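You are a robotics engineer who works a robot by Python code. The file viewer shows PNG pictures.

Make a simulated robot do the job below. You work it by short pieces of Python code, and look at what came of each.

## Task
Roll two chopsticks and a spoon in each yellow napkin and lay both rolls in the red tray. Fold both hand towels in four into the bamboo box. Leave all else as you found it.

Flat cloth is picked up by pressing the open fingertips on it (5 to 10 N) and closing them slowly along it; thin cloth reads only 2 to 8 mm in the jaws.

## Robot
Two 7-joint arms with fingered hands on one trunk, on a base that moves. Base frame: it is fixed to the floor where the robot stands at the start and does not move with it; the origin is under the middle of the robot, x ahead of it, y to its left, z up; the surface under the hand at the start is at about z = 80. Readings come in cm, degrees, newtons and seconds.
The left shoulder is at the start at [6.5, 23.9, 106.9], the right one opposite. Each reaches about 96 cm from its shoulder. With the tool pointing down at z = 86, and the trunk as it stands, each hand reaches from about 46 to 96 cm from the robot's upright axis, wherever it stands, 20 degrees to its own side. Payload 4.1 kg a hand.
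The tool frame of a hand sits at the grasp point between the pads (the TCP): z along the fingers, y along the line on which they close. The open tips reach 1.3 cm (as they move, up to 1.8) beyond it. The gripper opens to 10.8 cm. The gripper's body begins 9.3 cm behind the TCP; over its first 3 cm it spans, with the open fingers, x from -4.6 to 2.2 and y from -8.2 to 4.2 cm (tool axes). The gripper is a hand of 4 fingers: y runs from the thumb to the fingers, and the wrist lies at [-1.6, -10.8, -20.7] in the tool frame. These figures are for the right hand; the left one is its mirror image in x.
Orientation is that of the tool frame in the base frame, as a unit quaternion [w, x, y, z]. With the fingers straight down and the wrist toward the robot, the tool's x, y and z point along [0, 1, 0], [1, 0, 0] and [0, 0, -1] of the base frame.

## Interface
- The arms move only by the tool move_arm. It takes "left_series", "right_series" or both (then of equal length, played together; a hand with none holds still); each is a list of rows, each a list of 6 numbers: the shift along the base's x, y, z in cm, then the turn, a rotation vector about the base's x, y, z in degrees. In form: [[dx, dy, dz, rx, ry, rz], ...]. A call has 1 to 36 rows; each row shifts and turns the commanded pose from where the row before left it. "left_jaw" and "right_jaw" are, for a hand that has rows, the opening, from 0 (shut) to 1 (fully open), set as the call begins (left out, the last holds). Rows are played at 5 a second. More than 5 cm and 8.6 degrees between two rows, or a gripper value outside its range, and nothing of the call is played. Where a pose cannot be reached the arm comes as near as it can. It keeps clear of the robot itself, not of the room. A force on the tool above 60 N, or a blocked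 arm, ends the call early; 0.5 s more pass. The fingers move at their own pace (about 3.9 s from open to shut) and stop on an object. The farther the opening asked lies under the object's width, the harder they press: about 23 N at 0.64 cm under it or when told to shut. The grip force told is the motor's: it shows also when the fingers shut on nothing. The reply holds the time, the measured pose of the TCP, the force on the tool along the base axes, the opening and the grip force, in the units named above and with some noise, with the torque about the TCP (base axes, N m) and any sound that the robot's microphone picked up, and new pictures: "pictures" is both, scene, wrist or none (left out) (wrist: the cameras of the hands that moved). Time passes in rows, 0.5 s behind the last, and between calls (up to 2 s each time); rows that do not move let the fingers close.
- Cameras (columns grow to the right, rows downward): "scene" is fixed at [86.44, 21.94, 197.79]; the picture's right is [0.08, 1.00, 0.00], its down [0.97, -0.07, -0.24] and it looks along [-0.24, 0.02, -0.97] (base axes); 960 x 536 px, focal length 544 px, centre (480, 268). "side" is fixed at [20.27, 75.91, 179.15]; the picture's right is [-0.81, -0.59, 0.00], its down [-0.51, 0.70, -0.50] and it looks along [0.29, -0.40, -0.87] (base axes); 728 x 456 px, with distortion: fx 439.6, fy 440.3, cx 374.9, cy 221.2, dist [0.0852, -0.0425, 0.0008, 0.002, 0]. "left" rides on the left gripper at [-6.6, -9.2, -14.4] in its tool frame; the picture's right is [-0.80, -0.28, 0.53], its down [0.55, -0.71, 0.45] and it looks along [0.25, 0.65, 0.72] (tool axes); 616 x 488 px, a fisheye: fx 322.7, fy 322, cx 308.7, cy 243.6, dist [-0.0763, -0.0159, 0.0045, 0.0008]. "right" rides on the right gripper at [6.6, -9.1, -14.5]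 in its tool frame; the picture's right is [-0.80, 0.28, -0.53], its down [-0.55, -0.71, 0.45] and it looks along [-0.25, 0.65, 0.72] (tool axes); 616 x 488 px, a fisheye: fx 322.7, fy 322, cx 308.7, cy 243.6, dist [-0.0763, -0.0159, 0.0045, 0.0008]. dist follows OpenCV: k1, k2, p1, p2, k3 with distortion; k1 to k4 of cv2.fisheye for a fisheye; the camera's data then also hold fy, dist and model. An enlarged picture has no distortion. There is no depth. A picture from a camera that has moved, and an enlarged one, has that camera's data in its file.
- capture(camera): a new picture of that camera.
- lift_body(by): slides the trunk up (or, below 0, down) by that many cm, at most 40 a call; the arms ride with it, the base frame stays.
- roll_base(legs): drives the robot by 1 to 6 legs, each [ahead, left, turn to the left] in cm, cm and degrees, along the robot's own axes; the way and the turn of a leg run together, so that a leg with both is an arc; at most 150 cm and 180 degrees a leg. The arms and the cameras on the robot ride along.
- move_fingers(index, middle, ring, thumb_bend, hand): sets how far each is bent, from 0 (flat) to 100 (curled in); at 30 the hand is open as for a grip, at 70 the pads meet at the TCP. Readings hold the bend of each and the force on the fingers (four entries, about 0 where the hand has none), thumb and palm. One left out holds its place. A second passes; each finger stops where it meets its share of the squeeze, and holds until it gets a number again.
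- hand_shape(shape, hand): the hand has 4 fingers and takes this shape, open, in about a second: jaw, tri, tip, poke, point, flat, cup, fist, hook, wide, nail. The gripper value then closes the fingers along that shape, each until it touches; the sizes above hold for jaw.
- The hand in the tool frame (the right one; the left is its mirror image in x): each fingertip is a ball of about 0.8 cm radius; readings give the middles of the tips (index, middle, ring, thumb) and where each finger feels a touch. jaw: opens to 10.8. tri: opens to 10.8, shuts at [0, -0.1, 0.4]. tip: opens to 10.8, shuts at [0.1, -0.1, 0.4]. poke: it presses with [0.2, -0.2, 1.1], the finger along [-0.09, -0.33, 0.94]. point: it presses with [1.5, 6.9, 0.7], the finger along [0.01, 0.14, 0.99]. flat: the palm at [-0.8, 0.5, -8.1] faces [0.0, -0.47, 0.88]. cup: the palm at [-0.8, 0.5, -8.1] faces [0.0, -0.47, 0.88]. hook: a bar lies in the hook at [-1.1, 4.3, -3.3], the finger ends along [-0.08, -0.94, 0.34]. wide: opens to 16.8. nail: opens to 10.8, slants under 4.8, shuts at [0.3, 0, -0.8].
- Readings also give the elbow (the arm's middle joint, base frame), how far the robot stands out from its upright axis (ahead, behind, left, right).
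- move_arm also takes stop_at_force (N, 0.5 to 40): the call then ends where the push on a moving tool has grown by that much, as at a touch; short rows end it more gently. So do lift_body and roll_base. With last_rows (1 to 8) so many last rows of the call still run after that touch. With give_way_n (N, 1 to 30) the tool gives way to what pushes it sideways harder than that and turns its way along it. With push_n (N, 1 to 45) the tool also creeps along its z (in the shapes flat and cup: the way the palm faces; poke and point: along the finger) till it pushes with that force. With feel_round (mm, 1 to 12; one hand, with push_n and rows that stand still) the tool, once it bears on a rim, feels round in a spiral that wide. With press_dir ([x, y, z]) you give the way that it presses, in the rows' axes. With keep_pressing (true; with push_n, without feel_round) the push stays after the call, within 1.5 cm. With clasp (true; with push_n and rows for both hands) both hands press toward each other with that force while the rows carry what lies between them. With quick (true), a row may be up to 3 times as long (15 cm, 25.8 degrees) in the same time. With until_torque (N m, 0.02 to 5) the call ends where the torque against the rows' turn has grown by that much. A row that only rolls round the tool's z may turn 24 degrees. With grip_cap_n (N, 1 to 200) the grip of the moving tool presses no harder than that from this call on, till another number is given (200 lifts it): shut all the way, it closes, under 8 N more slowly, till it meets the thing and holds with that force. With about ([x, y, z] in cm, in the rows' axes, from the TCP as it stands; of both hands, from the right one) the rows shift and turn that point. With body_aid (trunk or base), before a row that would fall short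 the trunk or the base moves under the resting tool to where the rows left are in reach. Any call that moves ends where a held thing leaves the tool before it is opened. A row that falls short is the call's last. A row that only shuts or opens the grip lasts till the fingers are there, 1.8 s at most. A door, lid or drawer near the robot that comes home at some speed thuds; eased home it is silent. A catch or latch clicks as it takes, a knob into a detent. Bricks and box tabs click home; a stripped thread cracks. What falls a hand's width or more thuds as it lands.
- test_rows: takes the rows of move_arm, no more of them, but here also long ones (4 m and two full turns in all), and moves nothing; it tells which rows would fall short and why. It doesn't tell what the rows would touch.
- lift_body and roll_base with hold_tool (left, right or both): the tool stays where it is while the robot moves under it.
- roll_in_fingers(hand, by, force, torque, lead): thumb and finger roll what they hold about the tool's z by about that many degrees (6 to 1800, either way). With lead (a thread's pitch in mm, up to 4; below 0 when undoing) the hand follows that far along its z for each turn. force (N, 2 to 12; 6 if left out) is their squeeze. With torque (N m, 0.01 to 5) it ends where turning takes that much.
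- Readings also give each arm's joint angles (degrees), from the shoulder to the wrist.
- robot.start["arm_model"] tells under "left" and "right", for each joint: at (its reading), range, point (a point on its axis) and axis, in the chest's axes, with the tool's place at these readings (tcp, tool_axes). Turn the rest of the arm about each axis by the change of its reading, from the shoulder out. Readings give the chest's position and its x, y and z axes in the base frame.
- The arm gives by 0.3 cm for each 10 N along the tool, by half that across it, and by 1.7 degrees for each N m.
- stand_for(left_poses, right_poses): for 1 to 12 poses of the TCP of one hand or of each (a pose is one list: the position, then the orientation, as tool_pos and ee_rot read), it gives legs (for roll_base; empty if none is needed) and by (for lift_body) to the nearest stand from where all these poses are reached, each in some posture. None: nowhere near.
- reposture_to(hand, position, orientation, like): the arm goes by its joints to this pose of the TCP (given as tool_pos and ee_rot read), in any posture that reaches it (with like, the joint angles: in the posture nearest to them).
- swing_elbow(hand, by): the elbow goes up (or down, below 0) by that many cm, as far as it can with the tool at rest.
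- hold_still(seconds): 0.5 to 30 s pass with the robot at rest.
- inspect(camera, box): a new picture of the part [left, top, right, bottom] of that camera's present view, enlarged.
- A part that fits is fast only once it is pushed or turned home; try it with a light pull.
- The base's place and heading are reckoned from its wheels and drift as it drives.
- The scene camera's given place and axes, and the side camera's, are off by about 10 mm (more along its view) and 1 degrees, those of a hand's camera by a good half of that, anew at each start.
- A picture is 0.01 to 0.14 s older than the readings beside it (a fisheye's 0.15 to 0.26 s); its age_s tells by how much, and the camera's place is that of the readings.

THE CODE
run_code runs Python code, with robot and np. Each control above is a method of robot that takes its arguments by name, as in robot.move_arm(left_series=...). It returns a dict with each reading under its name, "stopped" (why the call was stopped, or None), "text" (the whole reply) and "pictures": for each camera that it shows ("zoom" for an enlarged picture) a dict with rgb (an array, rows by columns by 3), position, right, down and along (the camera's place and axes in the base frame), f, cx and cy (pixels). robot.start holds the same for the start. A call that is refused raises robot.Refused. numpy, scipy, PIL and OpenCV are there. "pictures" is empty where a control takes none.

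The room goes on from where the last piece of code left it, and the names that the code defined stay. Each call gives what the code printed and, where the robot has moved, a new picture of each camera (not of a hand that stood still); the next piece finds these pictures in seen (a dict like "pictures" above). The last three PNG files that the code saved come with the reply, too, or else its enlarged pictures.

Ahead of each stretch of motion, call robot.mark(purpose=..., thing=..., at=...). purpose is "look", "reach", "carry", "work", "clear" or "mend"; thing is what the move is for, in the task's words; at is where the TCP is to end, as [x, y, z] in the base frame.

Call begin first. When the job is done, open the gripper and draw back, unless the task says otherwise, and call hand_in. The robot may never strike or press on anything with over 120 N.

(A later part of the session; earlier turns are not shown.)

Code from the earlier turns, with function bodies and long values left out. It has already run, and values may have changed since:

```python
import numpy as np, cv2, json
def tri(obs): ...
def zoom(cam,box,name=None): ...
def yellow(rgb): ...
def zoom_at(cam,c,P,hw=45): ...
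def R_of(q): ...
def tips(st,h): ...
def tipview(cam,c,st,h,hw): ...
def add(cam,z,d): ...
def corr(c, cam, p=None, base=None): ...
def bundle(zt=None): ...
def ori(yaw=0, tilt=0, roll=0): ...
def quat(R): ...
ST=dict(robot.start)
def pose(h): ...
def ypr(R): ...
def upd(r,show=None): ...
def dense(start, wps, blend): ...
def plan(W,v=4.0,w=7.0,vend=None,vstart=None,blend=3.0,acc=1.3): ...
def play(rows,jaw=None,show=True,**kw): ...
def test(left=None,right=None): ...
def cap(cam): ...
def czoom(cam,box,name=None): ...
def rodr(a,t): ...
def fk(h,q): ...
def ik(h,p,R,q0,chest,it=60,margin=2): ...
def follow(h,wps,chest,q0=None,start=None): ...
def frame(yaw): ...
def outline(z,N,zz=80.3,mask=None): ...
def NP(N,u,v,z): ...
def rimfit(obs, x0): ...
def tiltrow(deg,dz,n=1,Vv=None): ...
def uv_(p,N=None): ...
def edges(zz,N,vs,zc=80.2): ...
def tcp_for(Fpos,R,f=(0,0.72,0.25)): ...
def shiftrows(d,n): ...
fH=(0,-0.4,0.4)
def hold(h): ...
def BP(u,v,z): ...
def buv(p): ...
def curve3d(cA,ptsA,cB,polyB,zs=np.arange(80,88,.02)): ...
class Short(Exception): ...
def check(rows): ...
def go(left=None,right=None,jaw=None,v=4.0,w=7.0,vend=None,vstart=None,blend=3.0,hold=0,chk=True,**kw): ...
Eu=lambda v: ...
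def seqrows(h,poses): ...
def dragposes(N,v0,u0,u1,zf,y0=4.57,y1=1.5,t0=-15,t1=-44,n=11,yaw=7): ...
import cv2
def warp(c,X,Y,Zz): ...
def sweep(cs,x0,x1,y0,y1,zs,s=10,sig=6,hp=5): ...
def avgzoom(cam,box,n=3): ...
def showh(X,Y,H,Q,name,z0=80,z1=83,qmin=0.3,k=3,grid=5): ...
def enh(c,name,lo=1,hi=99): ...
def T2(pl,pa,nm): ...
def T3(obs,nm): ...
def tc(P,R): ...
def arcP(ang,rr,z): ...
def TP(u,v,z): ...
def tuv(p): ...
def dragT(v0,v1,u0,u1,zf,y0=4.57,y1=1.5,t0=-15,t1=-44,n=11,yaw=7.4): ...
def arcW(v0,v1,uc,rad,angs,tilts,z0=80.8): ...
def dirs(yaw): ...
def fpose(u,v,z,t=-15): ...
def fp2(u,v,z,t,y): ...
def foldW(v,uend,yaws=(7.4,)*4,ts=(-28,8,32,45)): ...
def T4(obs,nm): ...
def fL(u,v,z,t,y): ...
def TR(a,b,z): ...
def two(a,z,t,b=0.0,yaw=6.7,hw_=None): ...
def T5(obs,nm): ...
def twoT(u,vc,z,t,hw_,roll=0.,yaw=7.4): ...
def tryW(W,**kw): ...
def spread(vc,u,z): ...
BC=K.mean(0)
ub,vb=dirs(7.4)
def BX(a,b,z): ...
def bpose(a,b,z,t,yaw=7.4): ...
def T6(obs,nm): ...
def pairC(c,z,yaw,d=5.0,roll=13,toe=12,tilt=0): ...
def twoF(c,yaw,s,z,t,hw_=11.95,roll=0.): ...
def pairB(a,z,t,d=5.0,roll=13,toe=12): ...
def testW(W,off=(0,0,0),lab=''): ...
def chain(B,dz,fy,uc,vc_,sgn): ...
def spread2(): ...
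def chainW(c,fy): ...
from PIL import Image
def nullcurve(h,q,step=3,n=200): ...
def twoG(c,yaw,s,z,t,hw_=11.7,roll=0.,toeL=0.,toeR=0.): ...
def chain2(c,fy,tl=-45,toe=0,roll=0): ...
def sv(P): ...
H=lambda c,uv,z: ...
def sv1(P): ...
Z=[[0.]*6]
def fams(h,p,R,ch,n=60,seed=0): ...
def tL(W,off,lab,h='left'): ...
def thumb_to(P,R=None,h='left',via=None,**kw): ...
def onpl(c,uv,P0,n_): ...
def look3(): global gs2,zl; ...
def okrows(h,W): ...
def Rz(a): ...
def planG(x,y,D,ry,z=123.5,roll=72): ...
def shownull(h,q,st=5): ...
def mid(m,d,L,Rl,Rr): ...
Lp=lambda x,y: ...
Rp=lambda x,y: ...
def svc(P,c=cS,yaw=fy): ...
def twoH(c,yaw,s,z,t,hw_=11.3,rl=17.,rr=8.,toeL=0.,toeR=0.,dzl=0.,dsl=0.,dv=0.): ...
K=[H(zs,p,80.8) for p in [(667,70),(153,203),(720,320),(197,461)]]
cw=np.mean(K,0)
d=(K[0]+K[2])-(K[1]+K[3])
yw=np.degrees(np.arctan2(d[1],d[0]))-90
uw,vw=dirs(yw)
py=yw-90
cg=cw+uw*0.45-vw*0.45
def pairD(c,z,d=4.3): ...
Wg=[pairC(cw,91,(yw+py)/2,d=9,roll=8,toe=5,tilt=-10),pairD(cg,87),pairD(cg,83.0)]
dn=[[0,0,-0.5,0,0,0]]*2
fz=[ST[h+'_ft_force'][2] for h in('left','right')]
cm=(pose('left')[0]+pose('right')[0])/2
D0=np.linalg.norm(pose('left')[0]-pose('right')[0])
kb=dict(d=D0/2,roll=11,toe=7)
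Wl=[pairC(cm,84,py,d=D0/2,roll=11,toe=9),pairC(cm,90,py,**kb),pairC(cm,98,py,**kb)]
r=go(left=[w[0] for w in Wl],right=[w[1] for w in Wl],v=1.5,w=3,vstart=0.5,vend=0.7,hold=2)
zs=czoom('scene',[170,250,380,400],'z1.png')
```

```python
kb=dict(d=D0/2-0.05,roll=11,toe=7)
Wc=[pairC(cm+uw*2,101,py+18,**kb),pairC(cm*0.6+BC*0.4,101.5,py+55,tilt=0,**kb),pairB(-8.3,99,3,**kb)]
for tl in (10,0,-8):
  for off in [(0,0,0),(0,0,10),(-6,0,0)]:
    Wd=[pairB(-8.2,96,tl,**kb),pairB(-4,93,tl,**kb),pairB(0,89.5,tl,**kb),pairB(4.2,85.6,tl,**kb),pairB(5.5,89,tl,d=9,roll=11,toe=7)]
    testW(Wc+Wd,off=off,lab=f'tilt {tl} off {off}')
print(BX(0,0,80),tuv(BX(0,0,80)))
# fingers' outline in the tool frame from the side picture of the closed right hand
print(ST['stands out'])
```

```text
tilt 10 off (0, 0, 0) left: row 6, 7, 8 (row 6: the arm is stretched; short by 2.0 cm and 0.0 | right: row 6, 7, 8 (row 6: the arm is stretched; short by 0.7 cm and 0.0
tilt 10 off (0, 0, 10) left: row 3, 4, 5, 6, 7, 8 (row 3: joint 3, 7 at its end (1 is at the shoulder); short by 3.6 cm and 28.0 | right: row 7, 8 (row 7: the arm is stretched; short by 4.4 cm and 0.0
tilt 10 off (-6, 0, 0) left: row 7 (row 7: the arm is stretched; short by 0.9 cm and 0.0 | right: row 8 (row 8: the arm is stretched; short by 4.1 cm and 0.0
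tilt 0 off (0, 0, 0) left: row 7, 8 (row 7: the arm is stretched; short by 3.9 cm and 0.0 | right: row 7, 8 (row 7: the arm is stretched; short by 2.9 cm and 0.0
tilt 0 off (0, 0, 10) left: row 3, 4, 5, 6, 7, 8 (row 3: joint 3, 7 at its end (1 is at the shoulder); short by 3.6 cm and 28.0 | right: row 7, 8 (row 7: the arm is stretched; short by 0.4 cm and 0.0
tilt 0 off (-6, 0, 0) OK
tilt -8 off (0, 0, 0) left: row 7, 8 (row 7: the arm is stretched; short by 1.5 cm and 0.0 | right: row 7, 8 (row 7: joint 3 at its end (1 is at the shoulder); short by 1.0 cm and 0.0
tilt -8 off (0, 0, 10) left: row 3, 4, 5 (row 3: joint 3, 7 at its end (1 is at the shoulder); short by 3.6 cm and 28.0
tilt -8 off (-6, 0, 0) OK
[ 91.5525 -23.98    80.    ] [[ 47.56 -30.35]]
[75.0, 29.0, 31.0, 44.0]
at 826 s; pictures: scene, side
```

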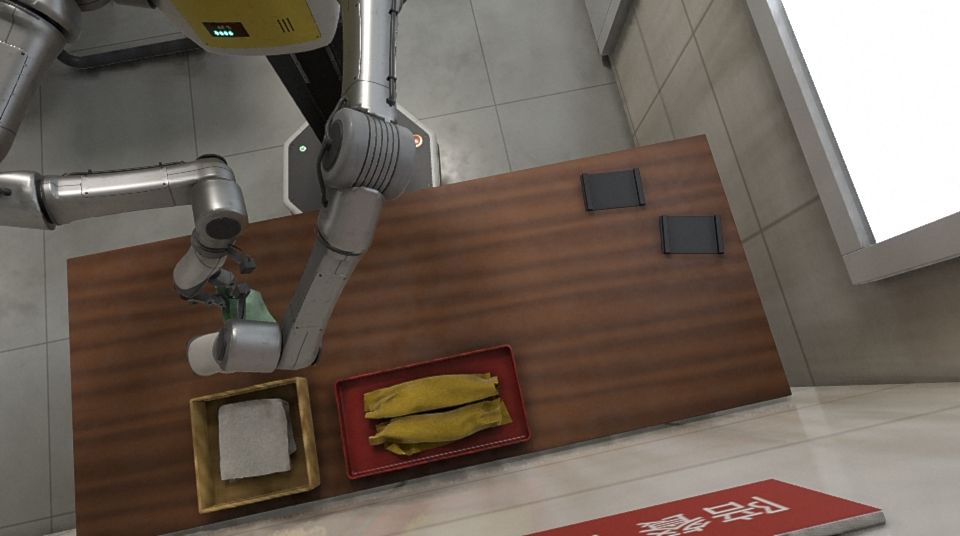

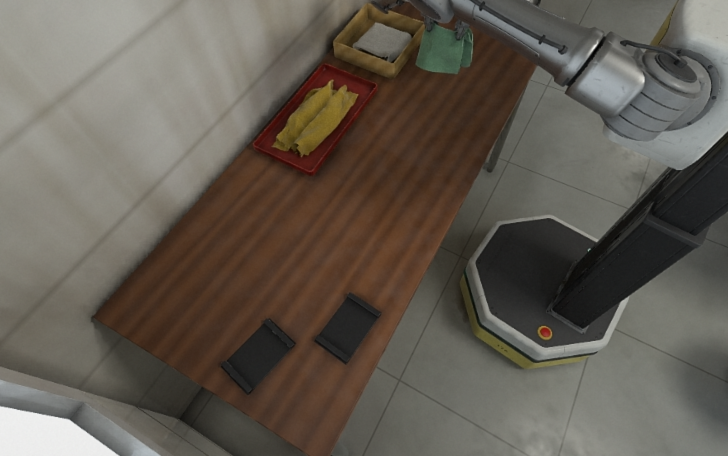

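```python
def pairE(a,z,t,d=4.2,roll=11,toe=7,b=-0.2,da=0.,dz=0.):
    Rl_=ori(7.4-toe,t,-roll); Rr_=ori(7.4+toe,t,roll)
    return (tc(BX(a+da,b+d,z+dz),Rl_),Rl_),(tc(BX(a-da,b-d,z-dz),Rr_),Rr_)
dE=D0/2+0.02
Wc=[pairC(cm+uw*2,101.5,py+15,d=D0/2,roll=11,toe=7),pairC((cm+BC)/2,102.5,py+54,tilt=-8,d=D0/2,roll=11,toe=7),pairE(4,101,-20,dE),pairE(6.8,96.3,-27,dE)]
Wd=[pairE(8.1,94.8,-30,dE),pairE(7.4,93.5,-32,dE),pairE(4,92.3,-33,dE),pairE(0,90.2,-35,dE),pairE(-4,87.2,-38,dE)]
print([np.linalg.norm(w[0][0]-w[1][0]).round(2) for w in Wc+Wd])
if testW(Wc+Wd,lab='carry'):
    robot.mark(purpose='carry',thing='green hand towel into the bamboo box',at=[float(x) for x in Wd[-1][1][0]])
    r=go(left=[w[0] for w in Wc],right=[w[1] for w in Wc],v=2.4,w=5,vstart=0.8,vend=0.6,hold=3)
    zd=czoom('side',[310,0,430,80],'z1.png'); zs=czoom('scene',[170,420,330,520],'z2.png')
    cl=cap('left'); cr=cap('right')
    im=np.hstack([cv2.resize(cl['rgb'][200:488,260:560],None,fx=2.4,fy=2.4,interpolation=cv2.INTER_CUBIC),cv2.resize(cr['rgb'][170:458,80:380],None,fx=2.4,fy=2.4,interpolation=cv2.INTER_CUBIC)])
    Image.fromarray(im).save('z3.png')
```

```text
[np.float64(8.46), np.float64(8.46), np.float64(8.59), np.float64(8.61), np.float64(8.61), np.float64(8.62), np.float64(8.62), np.float64(8.62), np.float64(8.63)]
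carry OK
t 832.7 left [98.03, -18.96, 96.85] ypr [  0.4 -26.8 -11. ] F [2.0, -2.5, 2.8] w 0.06 g 16.2 ff [0.0, 0.0, 0.0, 0.1, 0.0, 0.1]
t 832.7 right [98.99, -27.53, 96.83] ypr [ 14.3 -27.3  11.1] F [-0.9, -0.3, 1.2] w 0.17 g 15.9 ff [0.1, 0.0, 0.1, 0.0, 0.1, 0.0]
at 833 s; pictures: scene, right, left, side, z1.png, z2.png, z3.png
```

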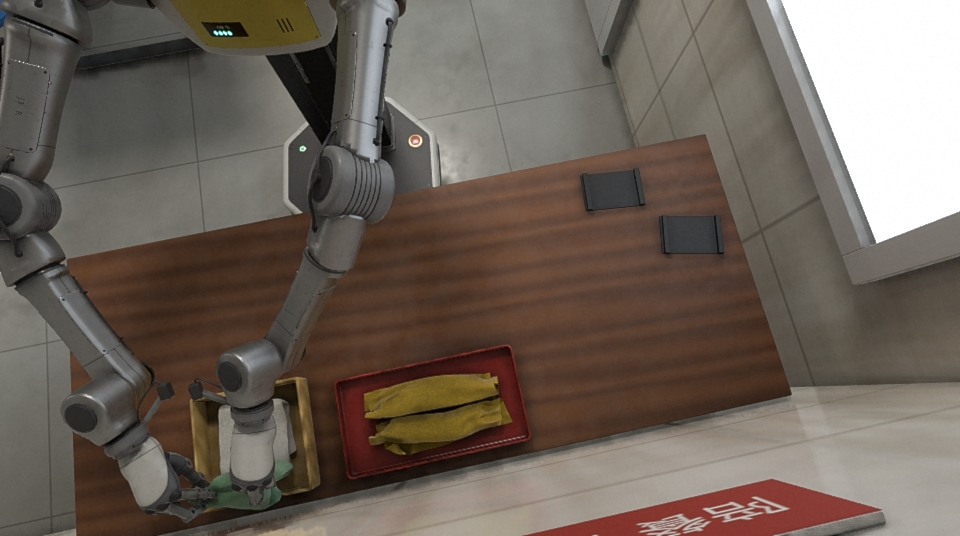

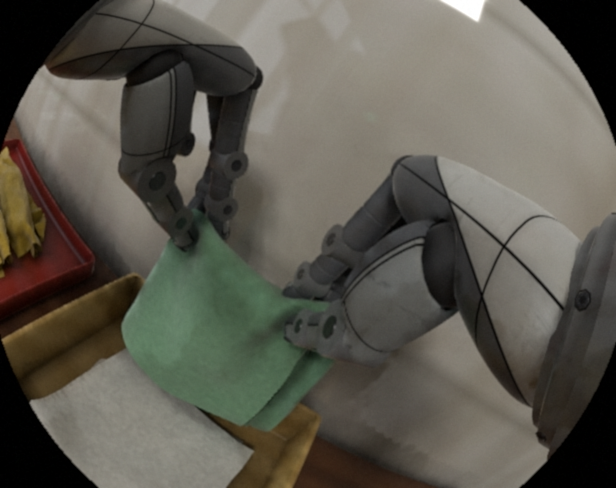

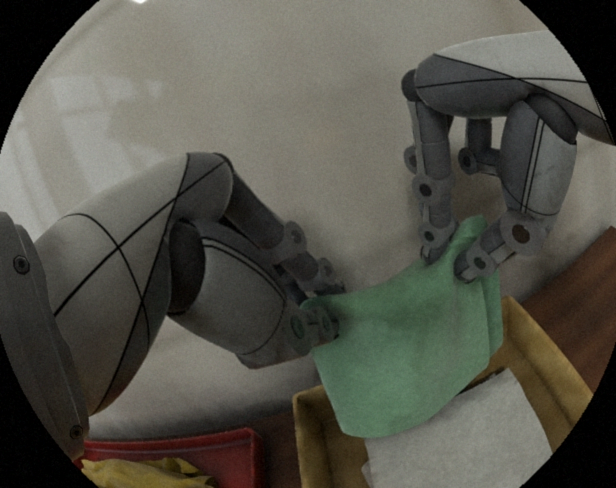

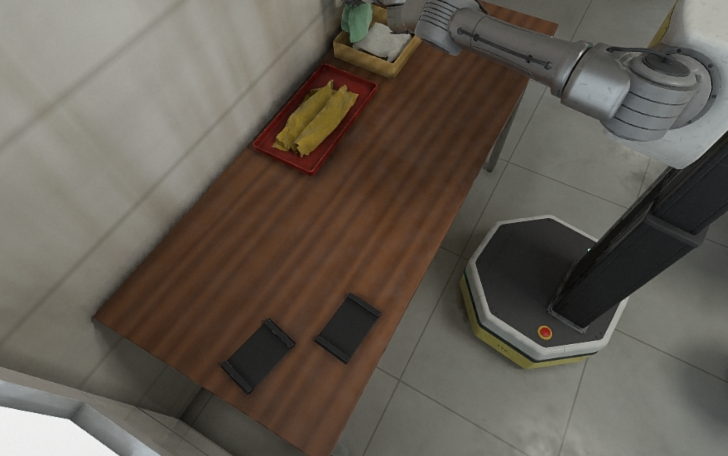

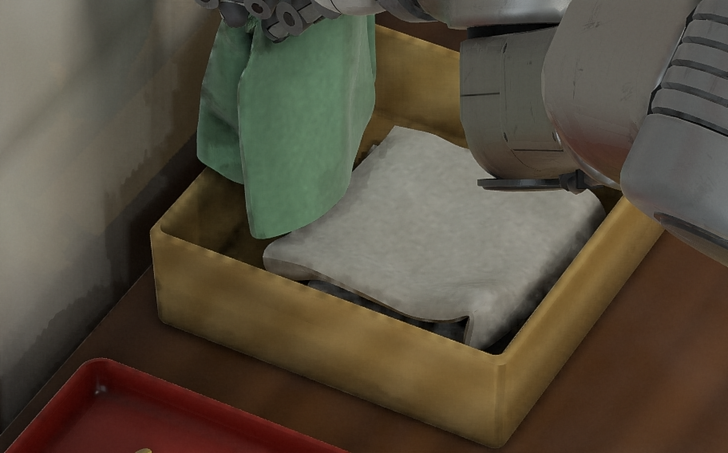

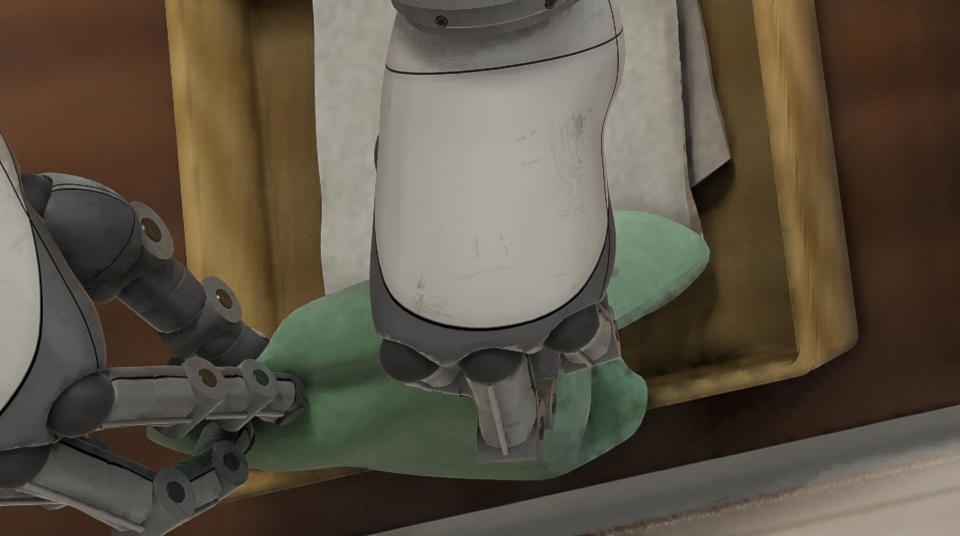

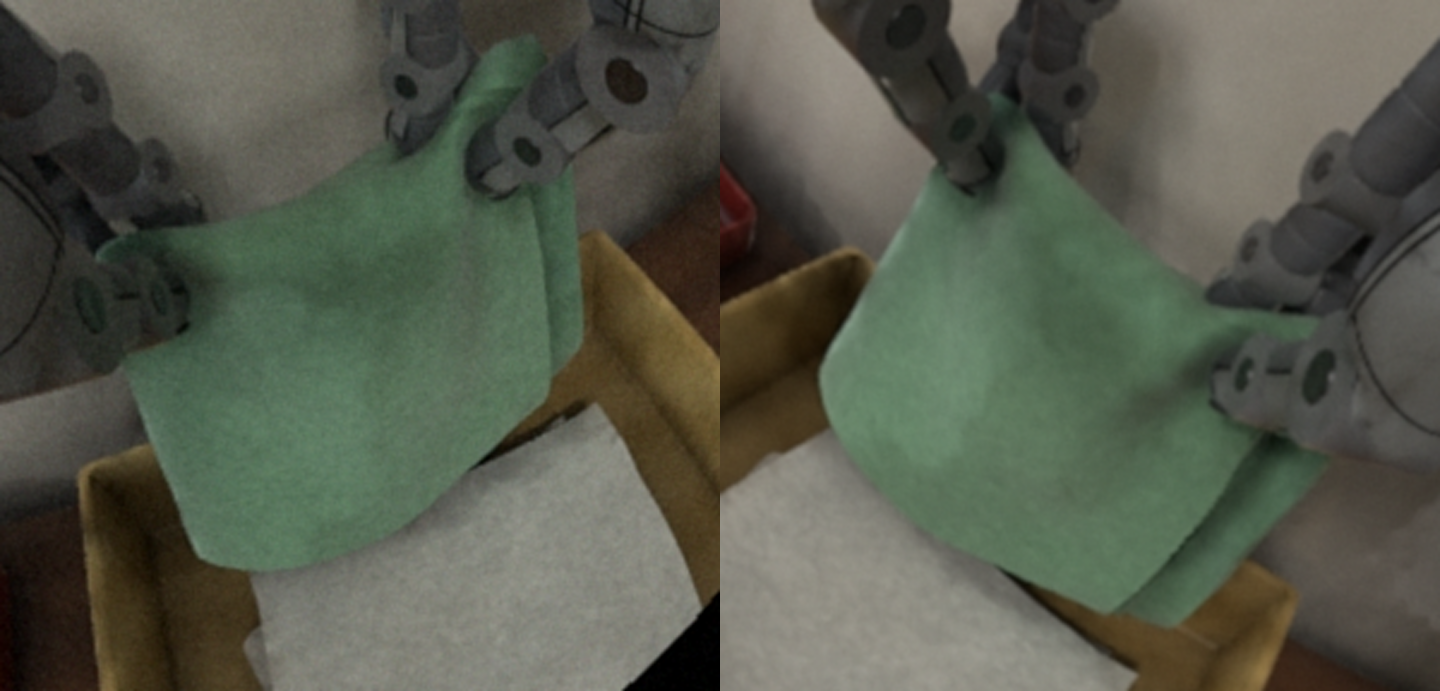

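```python
Lp=lambda x,y:(260+x/2.4,200+y/2.4); Rp=lambda x,y:(80+(x-720)/2.4,170+y/2.4)
T6([(zd,(253,236)),(zs,(709,252)),(cl,Lp(200,555))],'near flap left')
T6([(zd,(198,158)),(zs,(646,400))],'far flap left')
T6([(cl,Lp(549,392)),(cr,Rp(1110,612))],'near flap right')
T6([(cl,Lp(582,345)),(cr,Rp(1175,626))],'far flap right')
T6([(zd,(394,126)),(cl,Lp(596,404))],'white far right')
for h in ('left','right'):
    d=hold(h)-BC; print(h,(d@ub).round(2),(d@vb).round(2),d[2].round(2))
```

```text
near flap left a,b,z [ 6.32  7.04 84.62] [0.26, 0.28, 0.22]
far flap left a,b,z [10.63  5.46 87.26] [0.1, 0.1]
near flap right a,b,z [ 5.51 -5.87 85.61] [0.14, 0.14]
far flap right a,b,z [ 6.57 -7.9  85.51] [0.11, 0.11]
white far right a,b,z [ 6.21 -8.6  81.67] [0.0, 0.0]
left 6.87 4.04 96.33
right 6.75 -4.47 96.29
at 833 s; pictures: none, as the robot has not moved
```

```python
Wd=[pairE(6.7,93.9,-30,dE,dz=0.2),pairE(4,92.1,-33,dE,dz=0.2),pairE(0,89.8,-35,dE,dz=0.2),pairE(-3.6,87.0,-38,dE,dz=0.2)]
r=go(left=[w[0] for w in Wd],right=[w[1] for w in Wd],v=1.2,w=3,vstart=0.6,vend=0.5,blend=1.0,hold=1)
zd=czoom('side',[320,0,440,80],'z1.png'); zs=czoom('scene',[170,390,330,510],'z2.png')
```

```text
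t 837.0 left [87.46, -20.21, 87.69] ypr [  0.5 -37.8 -10.9] F [-0.6, -2.4, 1.7] w 0.06 g 16.1 ff [0.0, 0.0, 0.1, 0.1, 0.0, 0.1]
t 837.0 right [88.66, -28.71, 87.35] ypr [ 14.4 -37.8  10.9] F [-0.5, -0.1, -0.7] w 0.2 g 16.5 ff [0.1, 0.1, 0.0, 0.0, 0.1, 0.0]
at 837 s; pictures: scene, right, left, side, z1.png, z2.png
```

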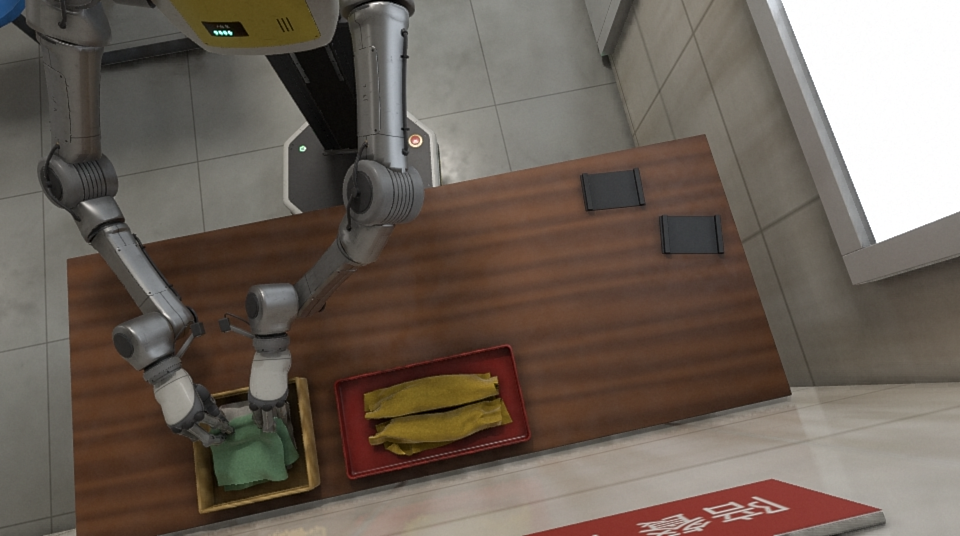

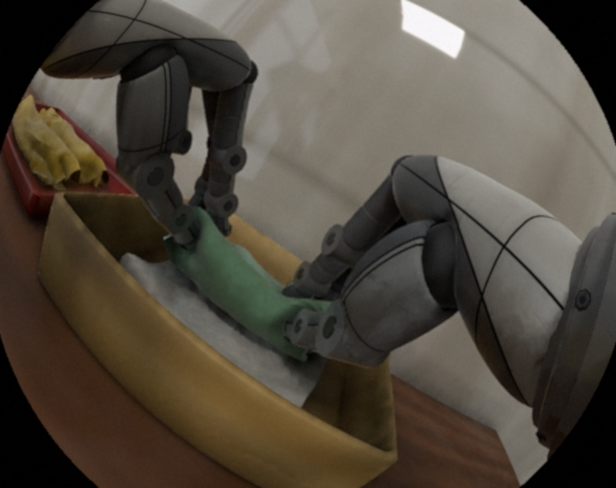

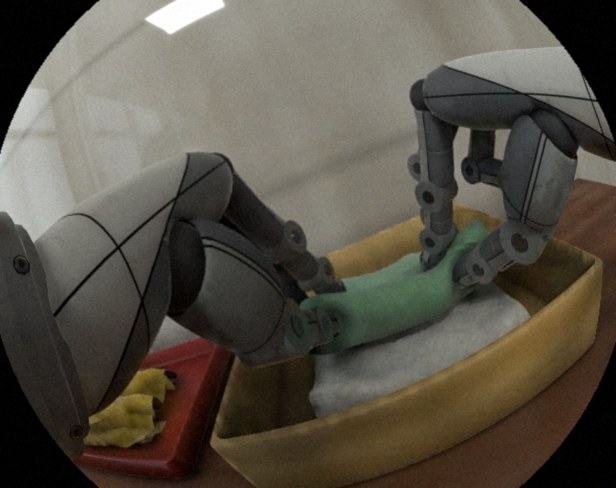

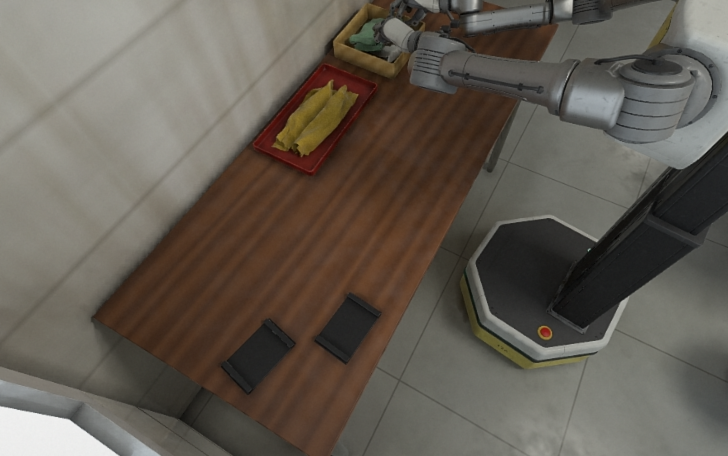

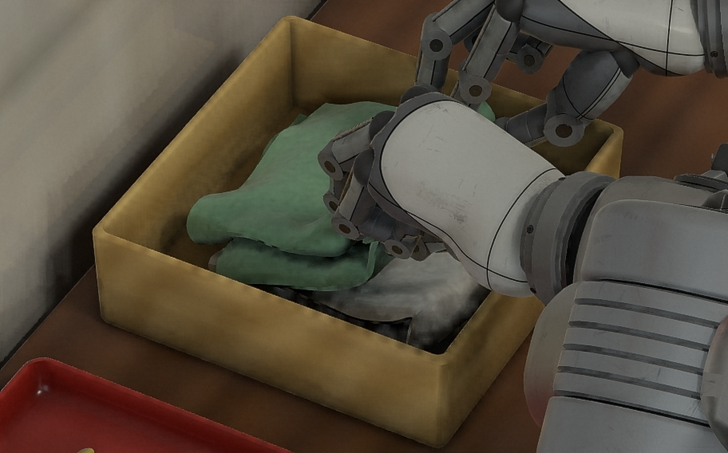

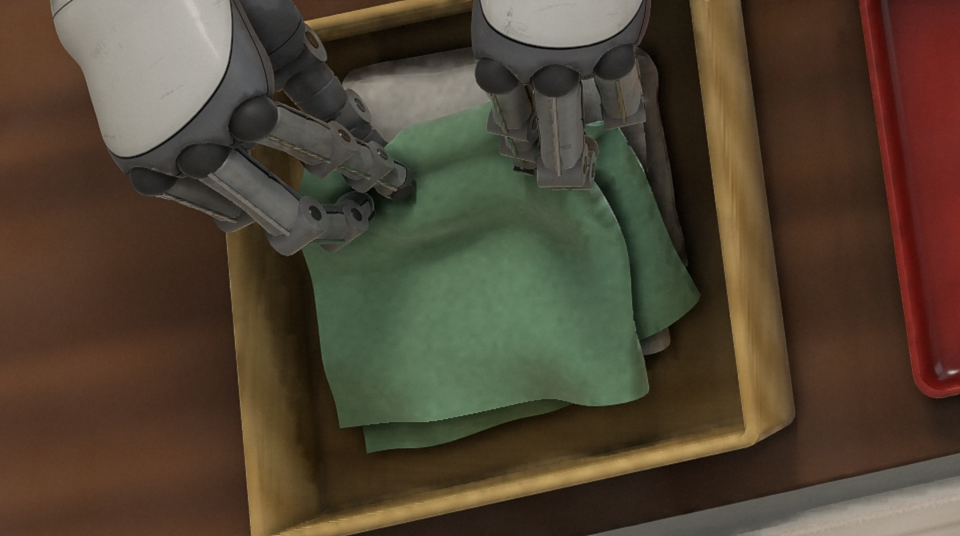

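```python
def pairR(a,b,z,t,rot,d=None,roll=11,toe=7,dz=0.):
    d=dE if d is None else d; yy=7.4+rot; vv=dirs(yy)[1]; m=BX(a,b,z)
    Rl_=ori(yy-toe,t,-roll); Rr_=ori(yy+toe,t,roll)
    return (tc(m+vv*d+[0,0,dz],Rl_),Rl_),(tc(m-vv*d-[0,0,dz],Rr_),Rr_)
w=pairR(-4.6,0.0,86.5,-39,11,d=dE-0.03,dz=0.35)
for x in w:
    d=x[0]+x[1].apply(fH)-BC; print((d@ub).round(2),(d@vb).round(2),d[2].round(2))
r=go(left=[w[0]],right=[w[1]],v=0.6,w=2,vstart=0.4,vend=0.4,hold=1)
zd=czoom('side',[320,0,440,80],'z1.png'); zs=czoom('scene',[170,390,330,510],'z2.png')
```

```text
-5.4 4.14 86.85
-3.8 -4.14 86.15
t 839.0 left [85.74, -20.52, 87.38] ypr [ 11.8 -39.5 -11.4] F [-1.8, -1.2, 2.3] w 0.12 g 15.9 ff [0.1, 0.1, 0.0, 0.0, 0.1, 0.1]
t 839.0 right [88.38, -28.64, 86.73] ypr [ 25.3 -39.   11.2] F [-2.4, -2.0, 0.5] w 0.2 g 15.8 ff [0.1, 0.0, 0.0, 0.0, 0.1, 0.0]
at 839 s; pictures: scene, right, left, side, z1.png, z2.png
```

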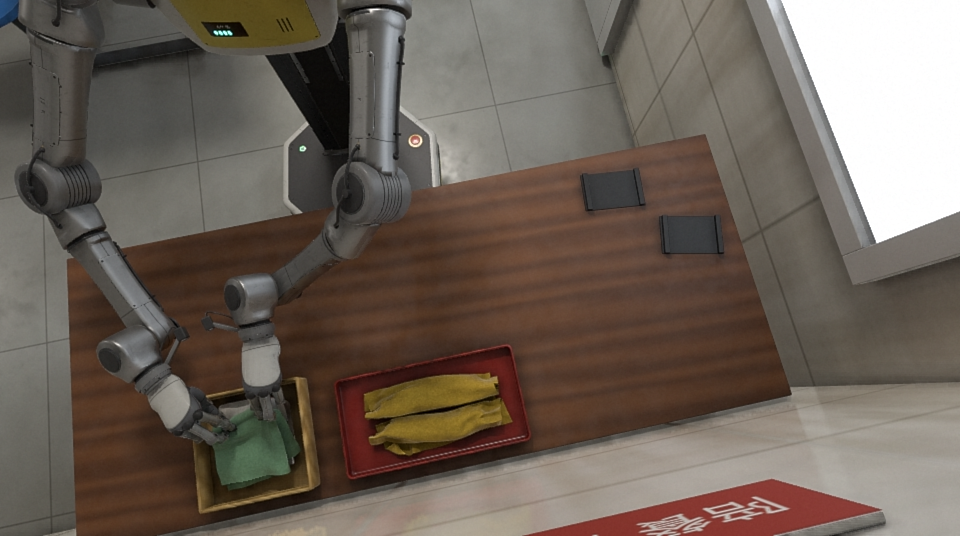

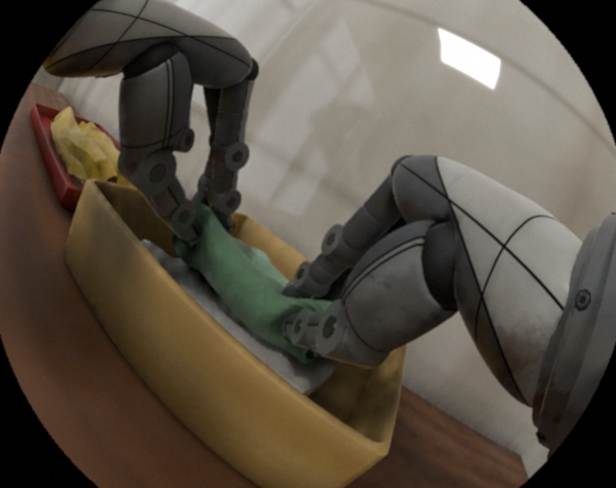

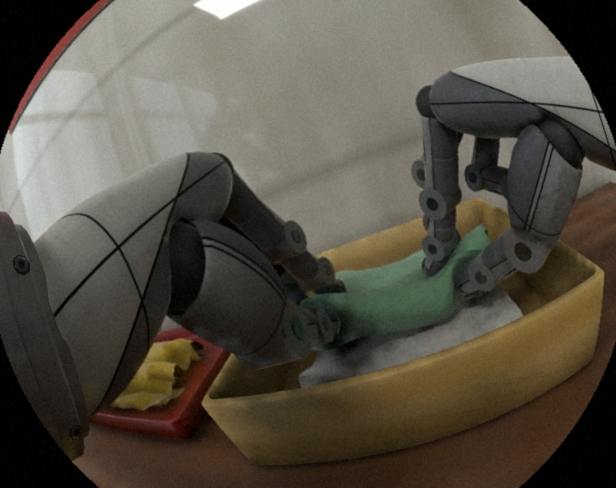

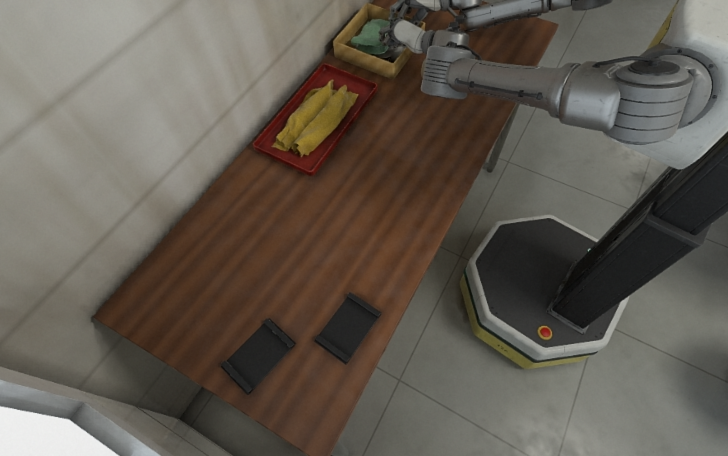

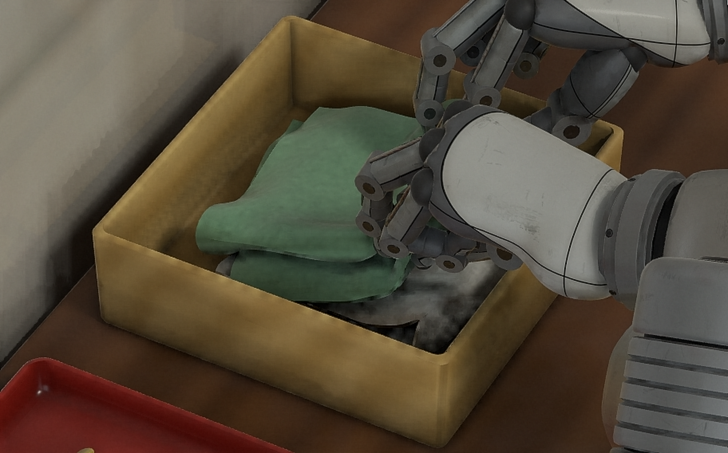

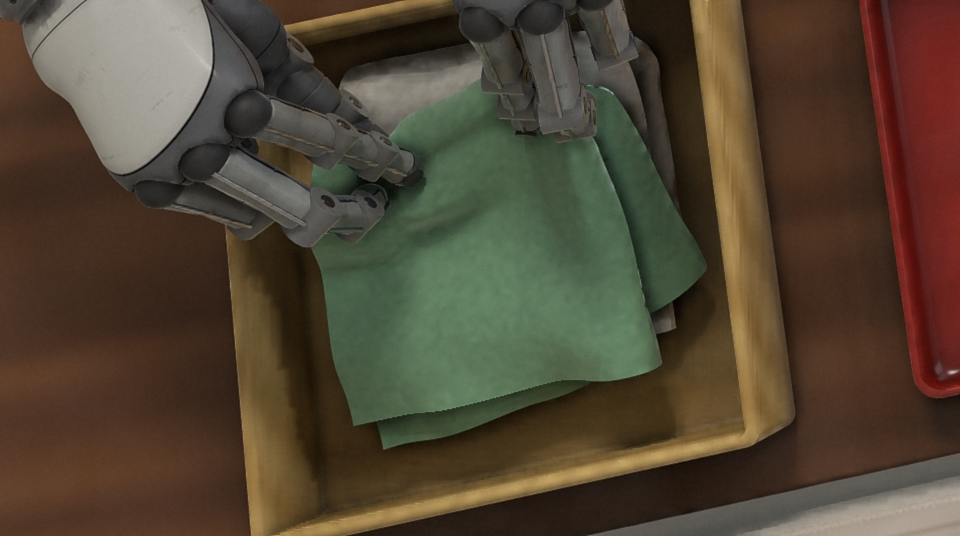

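```python
Wr=[pairR(-8.3,-0.6,88.7,-39,11,d=5.0,dz=0.35),pairR(-15,-1,96,-28,4,d=9,roll=8,toe=5)]
robot.mark(purpose='clear',thing='green hand towel',at=[float(x) for x in Wr[-1][1][0]])
r=play({'left':Z*4,'right':Z*4},jaw=0.22,show=True)
r=go(left=[w[0] for w in Wr],right=[w[1] for w in Wr],v=1.6,w=4,vstart=0.6,vend=1.0,blend=1.0)
zd=czoom('side',[320,0,440,80],'z1.png'); zs=czoom('scene',[170,380,340,515],'z2.png')
cl=cap('left'); cr=cap('right')
```

```text
t 840.8 left [85.71, -20.52, 87.41] ypr [ 11.6 -39.4 -11.4] F [-2.8, -0.9, 2.2] w 2.46 g 0.0 ff [0.0, 0.0, 0.1, 0.1, 0.0, 0.1]
t 840.8 right [88.38, -28.62, 86.73] ypr [ 25.3 -39.   11.2] F [-2.2, -2.1, 0.4] w 2.49 g 0.1 ff [0.0, 0.1, 0.0, 0.0, 0.0, 0.0]
t 843.5 left [75.19, -17.91, 96.56] ypr [  6.2 -27.9  -7.8] F [1.0, -0.4, 2.2] w 2.44 g 0.1 ff [0.1, 0.0, 0.0, 0.0, 0.0, 0.0]
t 843.5 right [78.68, -35.72, 96.62] ypr [ 16.5 -28.1   7.8] F [-2.8, 2.5, -0.8] w 2.49 g 0.1 ff [0.1, 0.0, 0.0, 0.0, 0.0, 0.0]
at 843 s; pictures: scene, right, left, side, z1.png, z2.png
```

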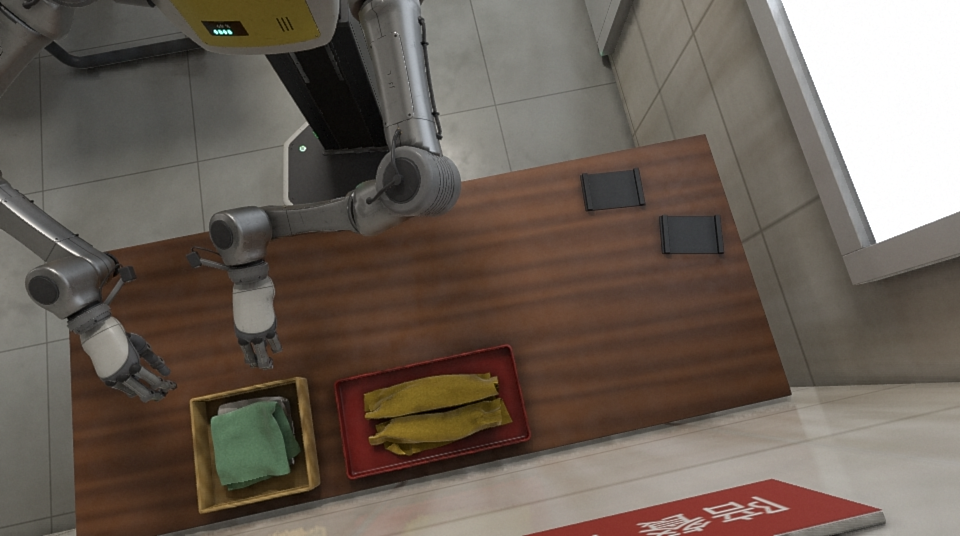

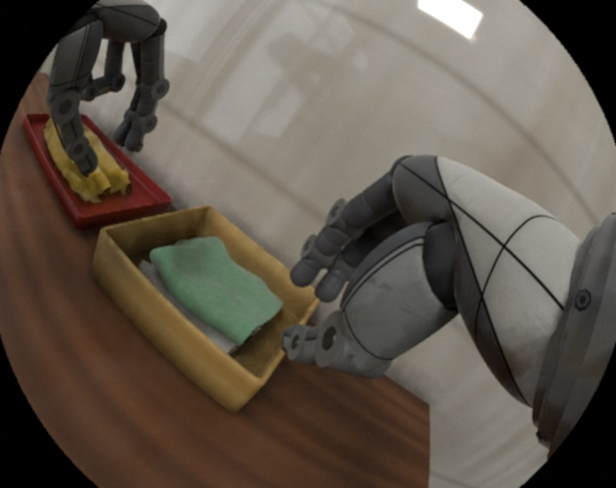

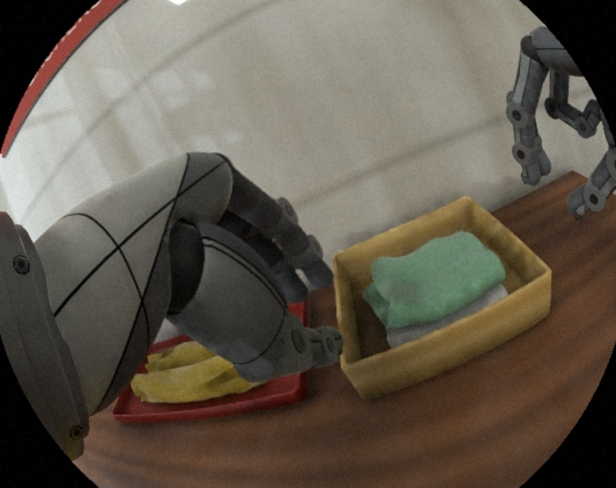

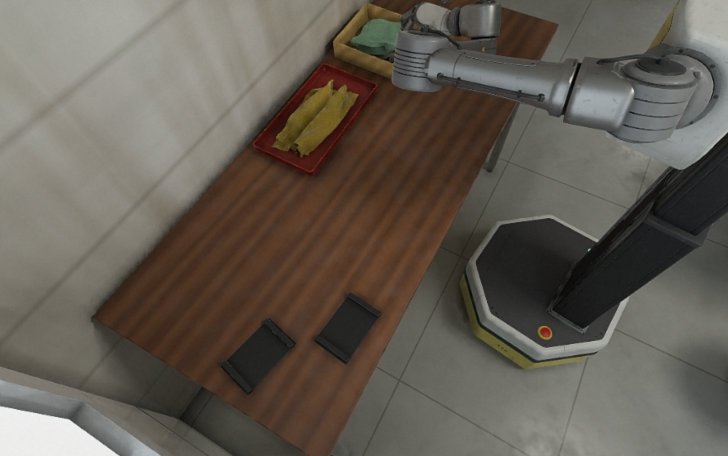

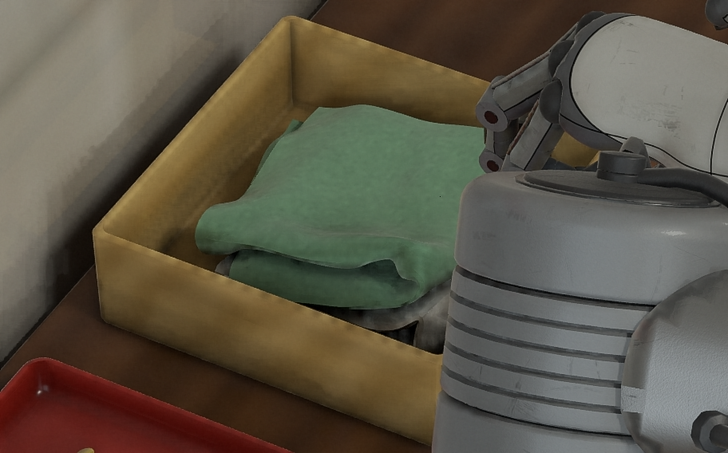

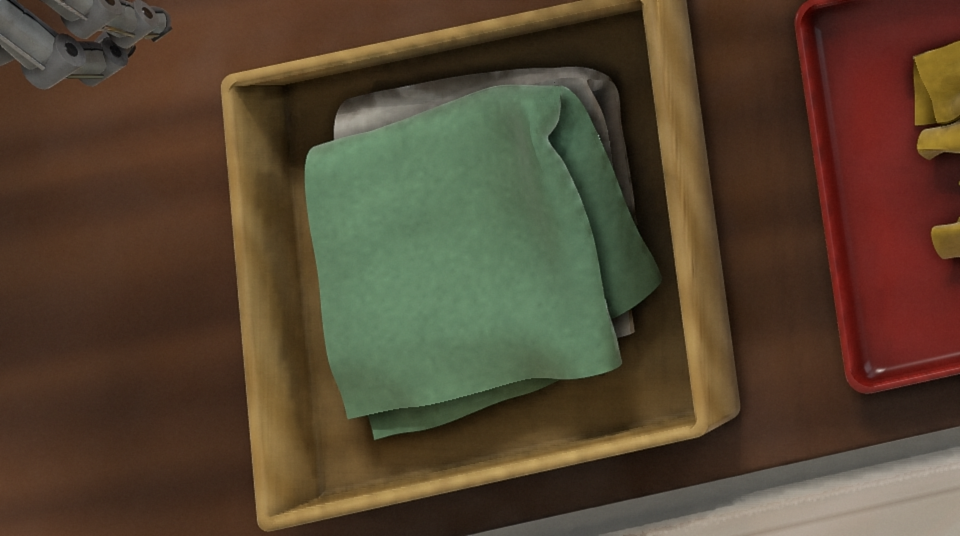

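```python
T6([(zs,(347,417)),(zd,(319,107))],'top far right')
T6([(zs,(374,438)),(zd,(293,121))],'low far right')
T6([(zs,(621,366)),(zd,(197,240))],'top far left')
T6([(zs,(660,281)),(zd,(230,272))],'low far left')
T6([(zs,(549,134)),(zd,(392,260))],'kink top')
T6([(zs,(562,98)),(zd,(412,281))],'fold left end')
zl=czoom('left',[330,200,540,370],'z1.png'); zr=czoom('right',[110,200,310,380],'z2.png')
zsa=avgzoom('scene',[185,385,320,505],3); zda=avgzoom('side',[335,5,410,70],3)
Image.fromarray(np.clip(zda['rgb']*1.4,0,255).astype(np.uint8)).save('z3.png')
```

```text
top far right a,b,z [ 6.66 -7.3  83.59] [0.03, 0.03]
low far right a,b,z [ 7.96 -6.48 82.75] [0.04, 0.04]
top far left a,b,z [ 6.99  6.37 83.85] [0.15, 0.15]
low far left a,b,z [ 3.29  9.18 85.11] [0.22, 0.22]
kink top a,b,z [-4.7   5.14 86.15] [0.02, 0.02]
fold left end a,b,z [-6.32  5.92 85.97] [0.02, 0.02]
at 843 s; pictures: z1.png, z2.png, z3.png
```

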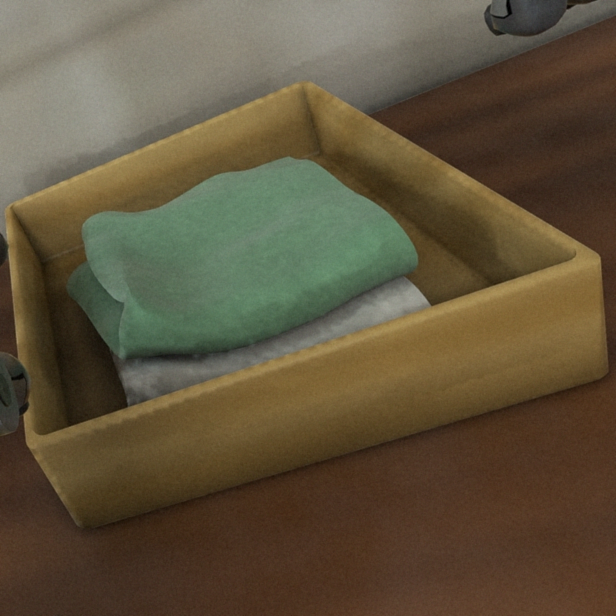

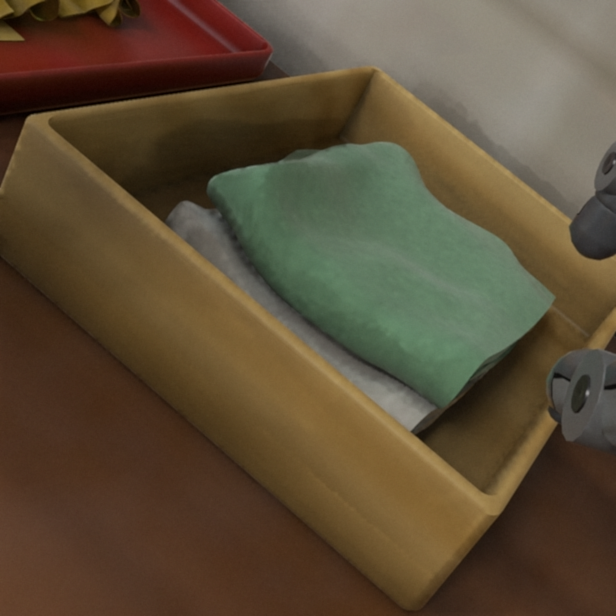

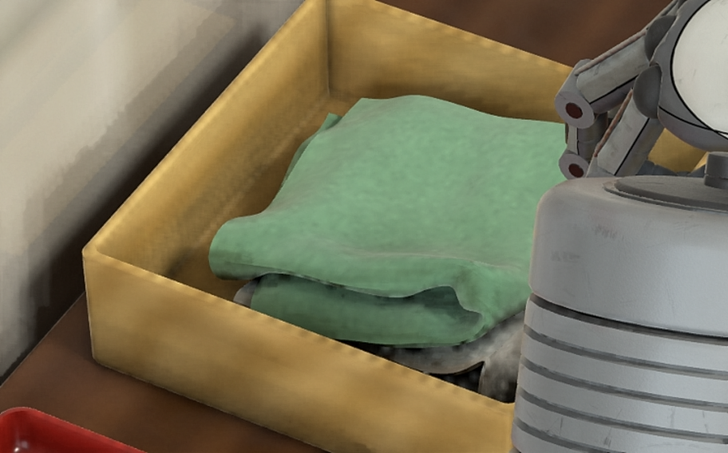

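```python
Wl=[(np.array([64,-2,106.]),ori(0,-28,-5))]; Wr=[(np.array([64,-42,106.]),ori(8,-28,5))]
robot.mark(purpose='clear',thing='hands away from the box and the tray',at=[64.,-42.,106.])
r=go(left=Wl,right=Wr,jaw=1.0,v=2.4,w=4,vstart=1.0,vend=0.7,hold=5)
print(ST['left_joint angles'],ST['left_elbow'],ST['right_elbow'])
zt=czoom('scene',[325,335,545,485],'z1.png'); zt2=czoom('side',[245,55,385,180],'z2.png'); zb=czoom('side',[320,0,440,85],'z3.png')
```

```text
t 846.7 left [63.99, -2.02, 105.97] ypr [  0.3 -28.1  -5. ] F [0.5, -1.2, 1.7] w 10.58 g 0.1 ff [0.0, 0.0, 0.0, 0.0, 0.0, 0.0]
t 846.7 right [64.01, -41.95, 105.99] ypr [  7.9 -28.    5.1] F [0.1, 0.4, 1.2] w 10.32 g 0.2 ff [0.0, 0.1, 0.1, 0.0, 0.1, 0.0]
[80.8, 55.4, -105.3, 141.2, 4.0, -94.7, 127.7] [47.7, 32.4, 128.5] [23.3, -74.1, 124.4]
at 847 s; pictures: scene, right, left, side, z1.png, z2.png, z3.png
```

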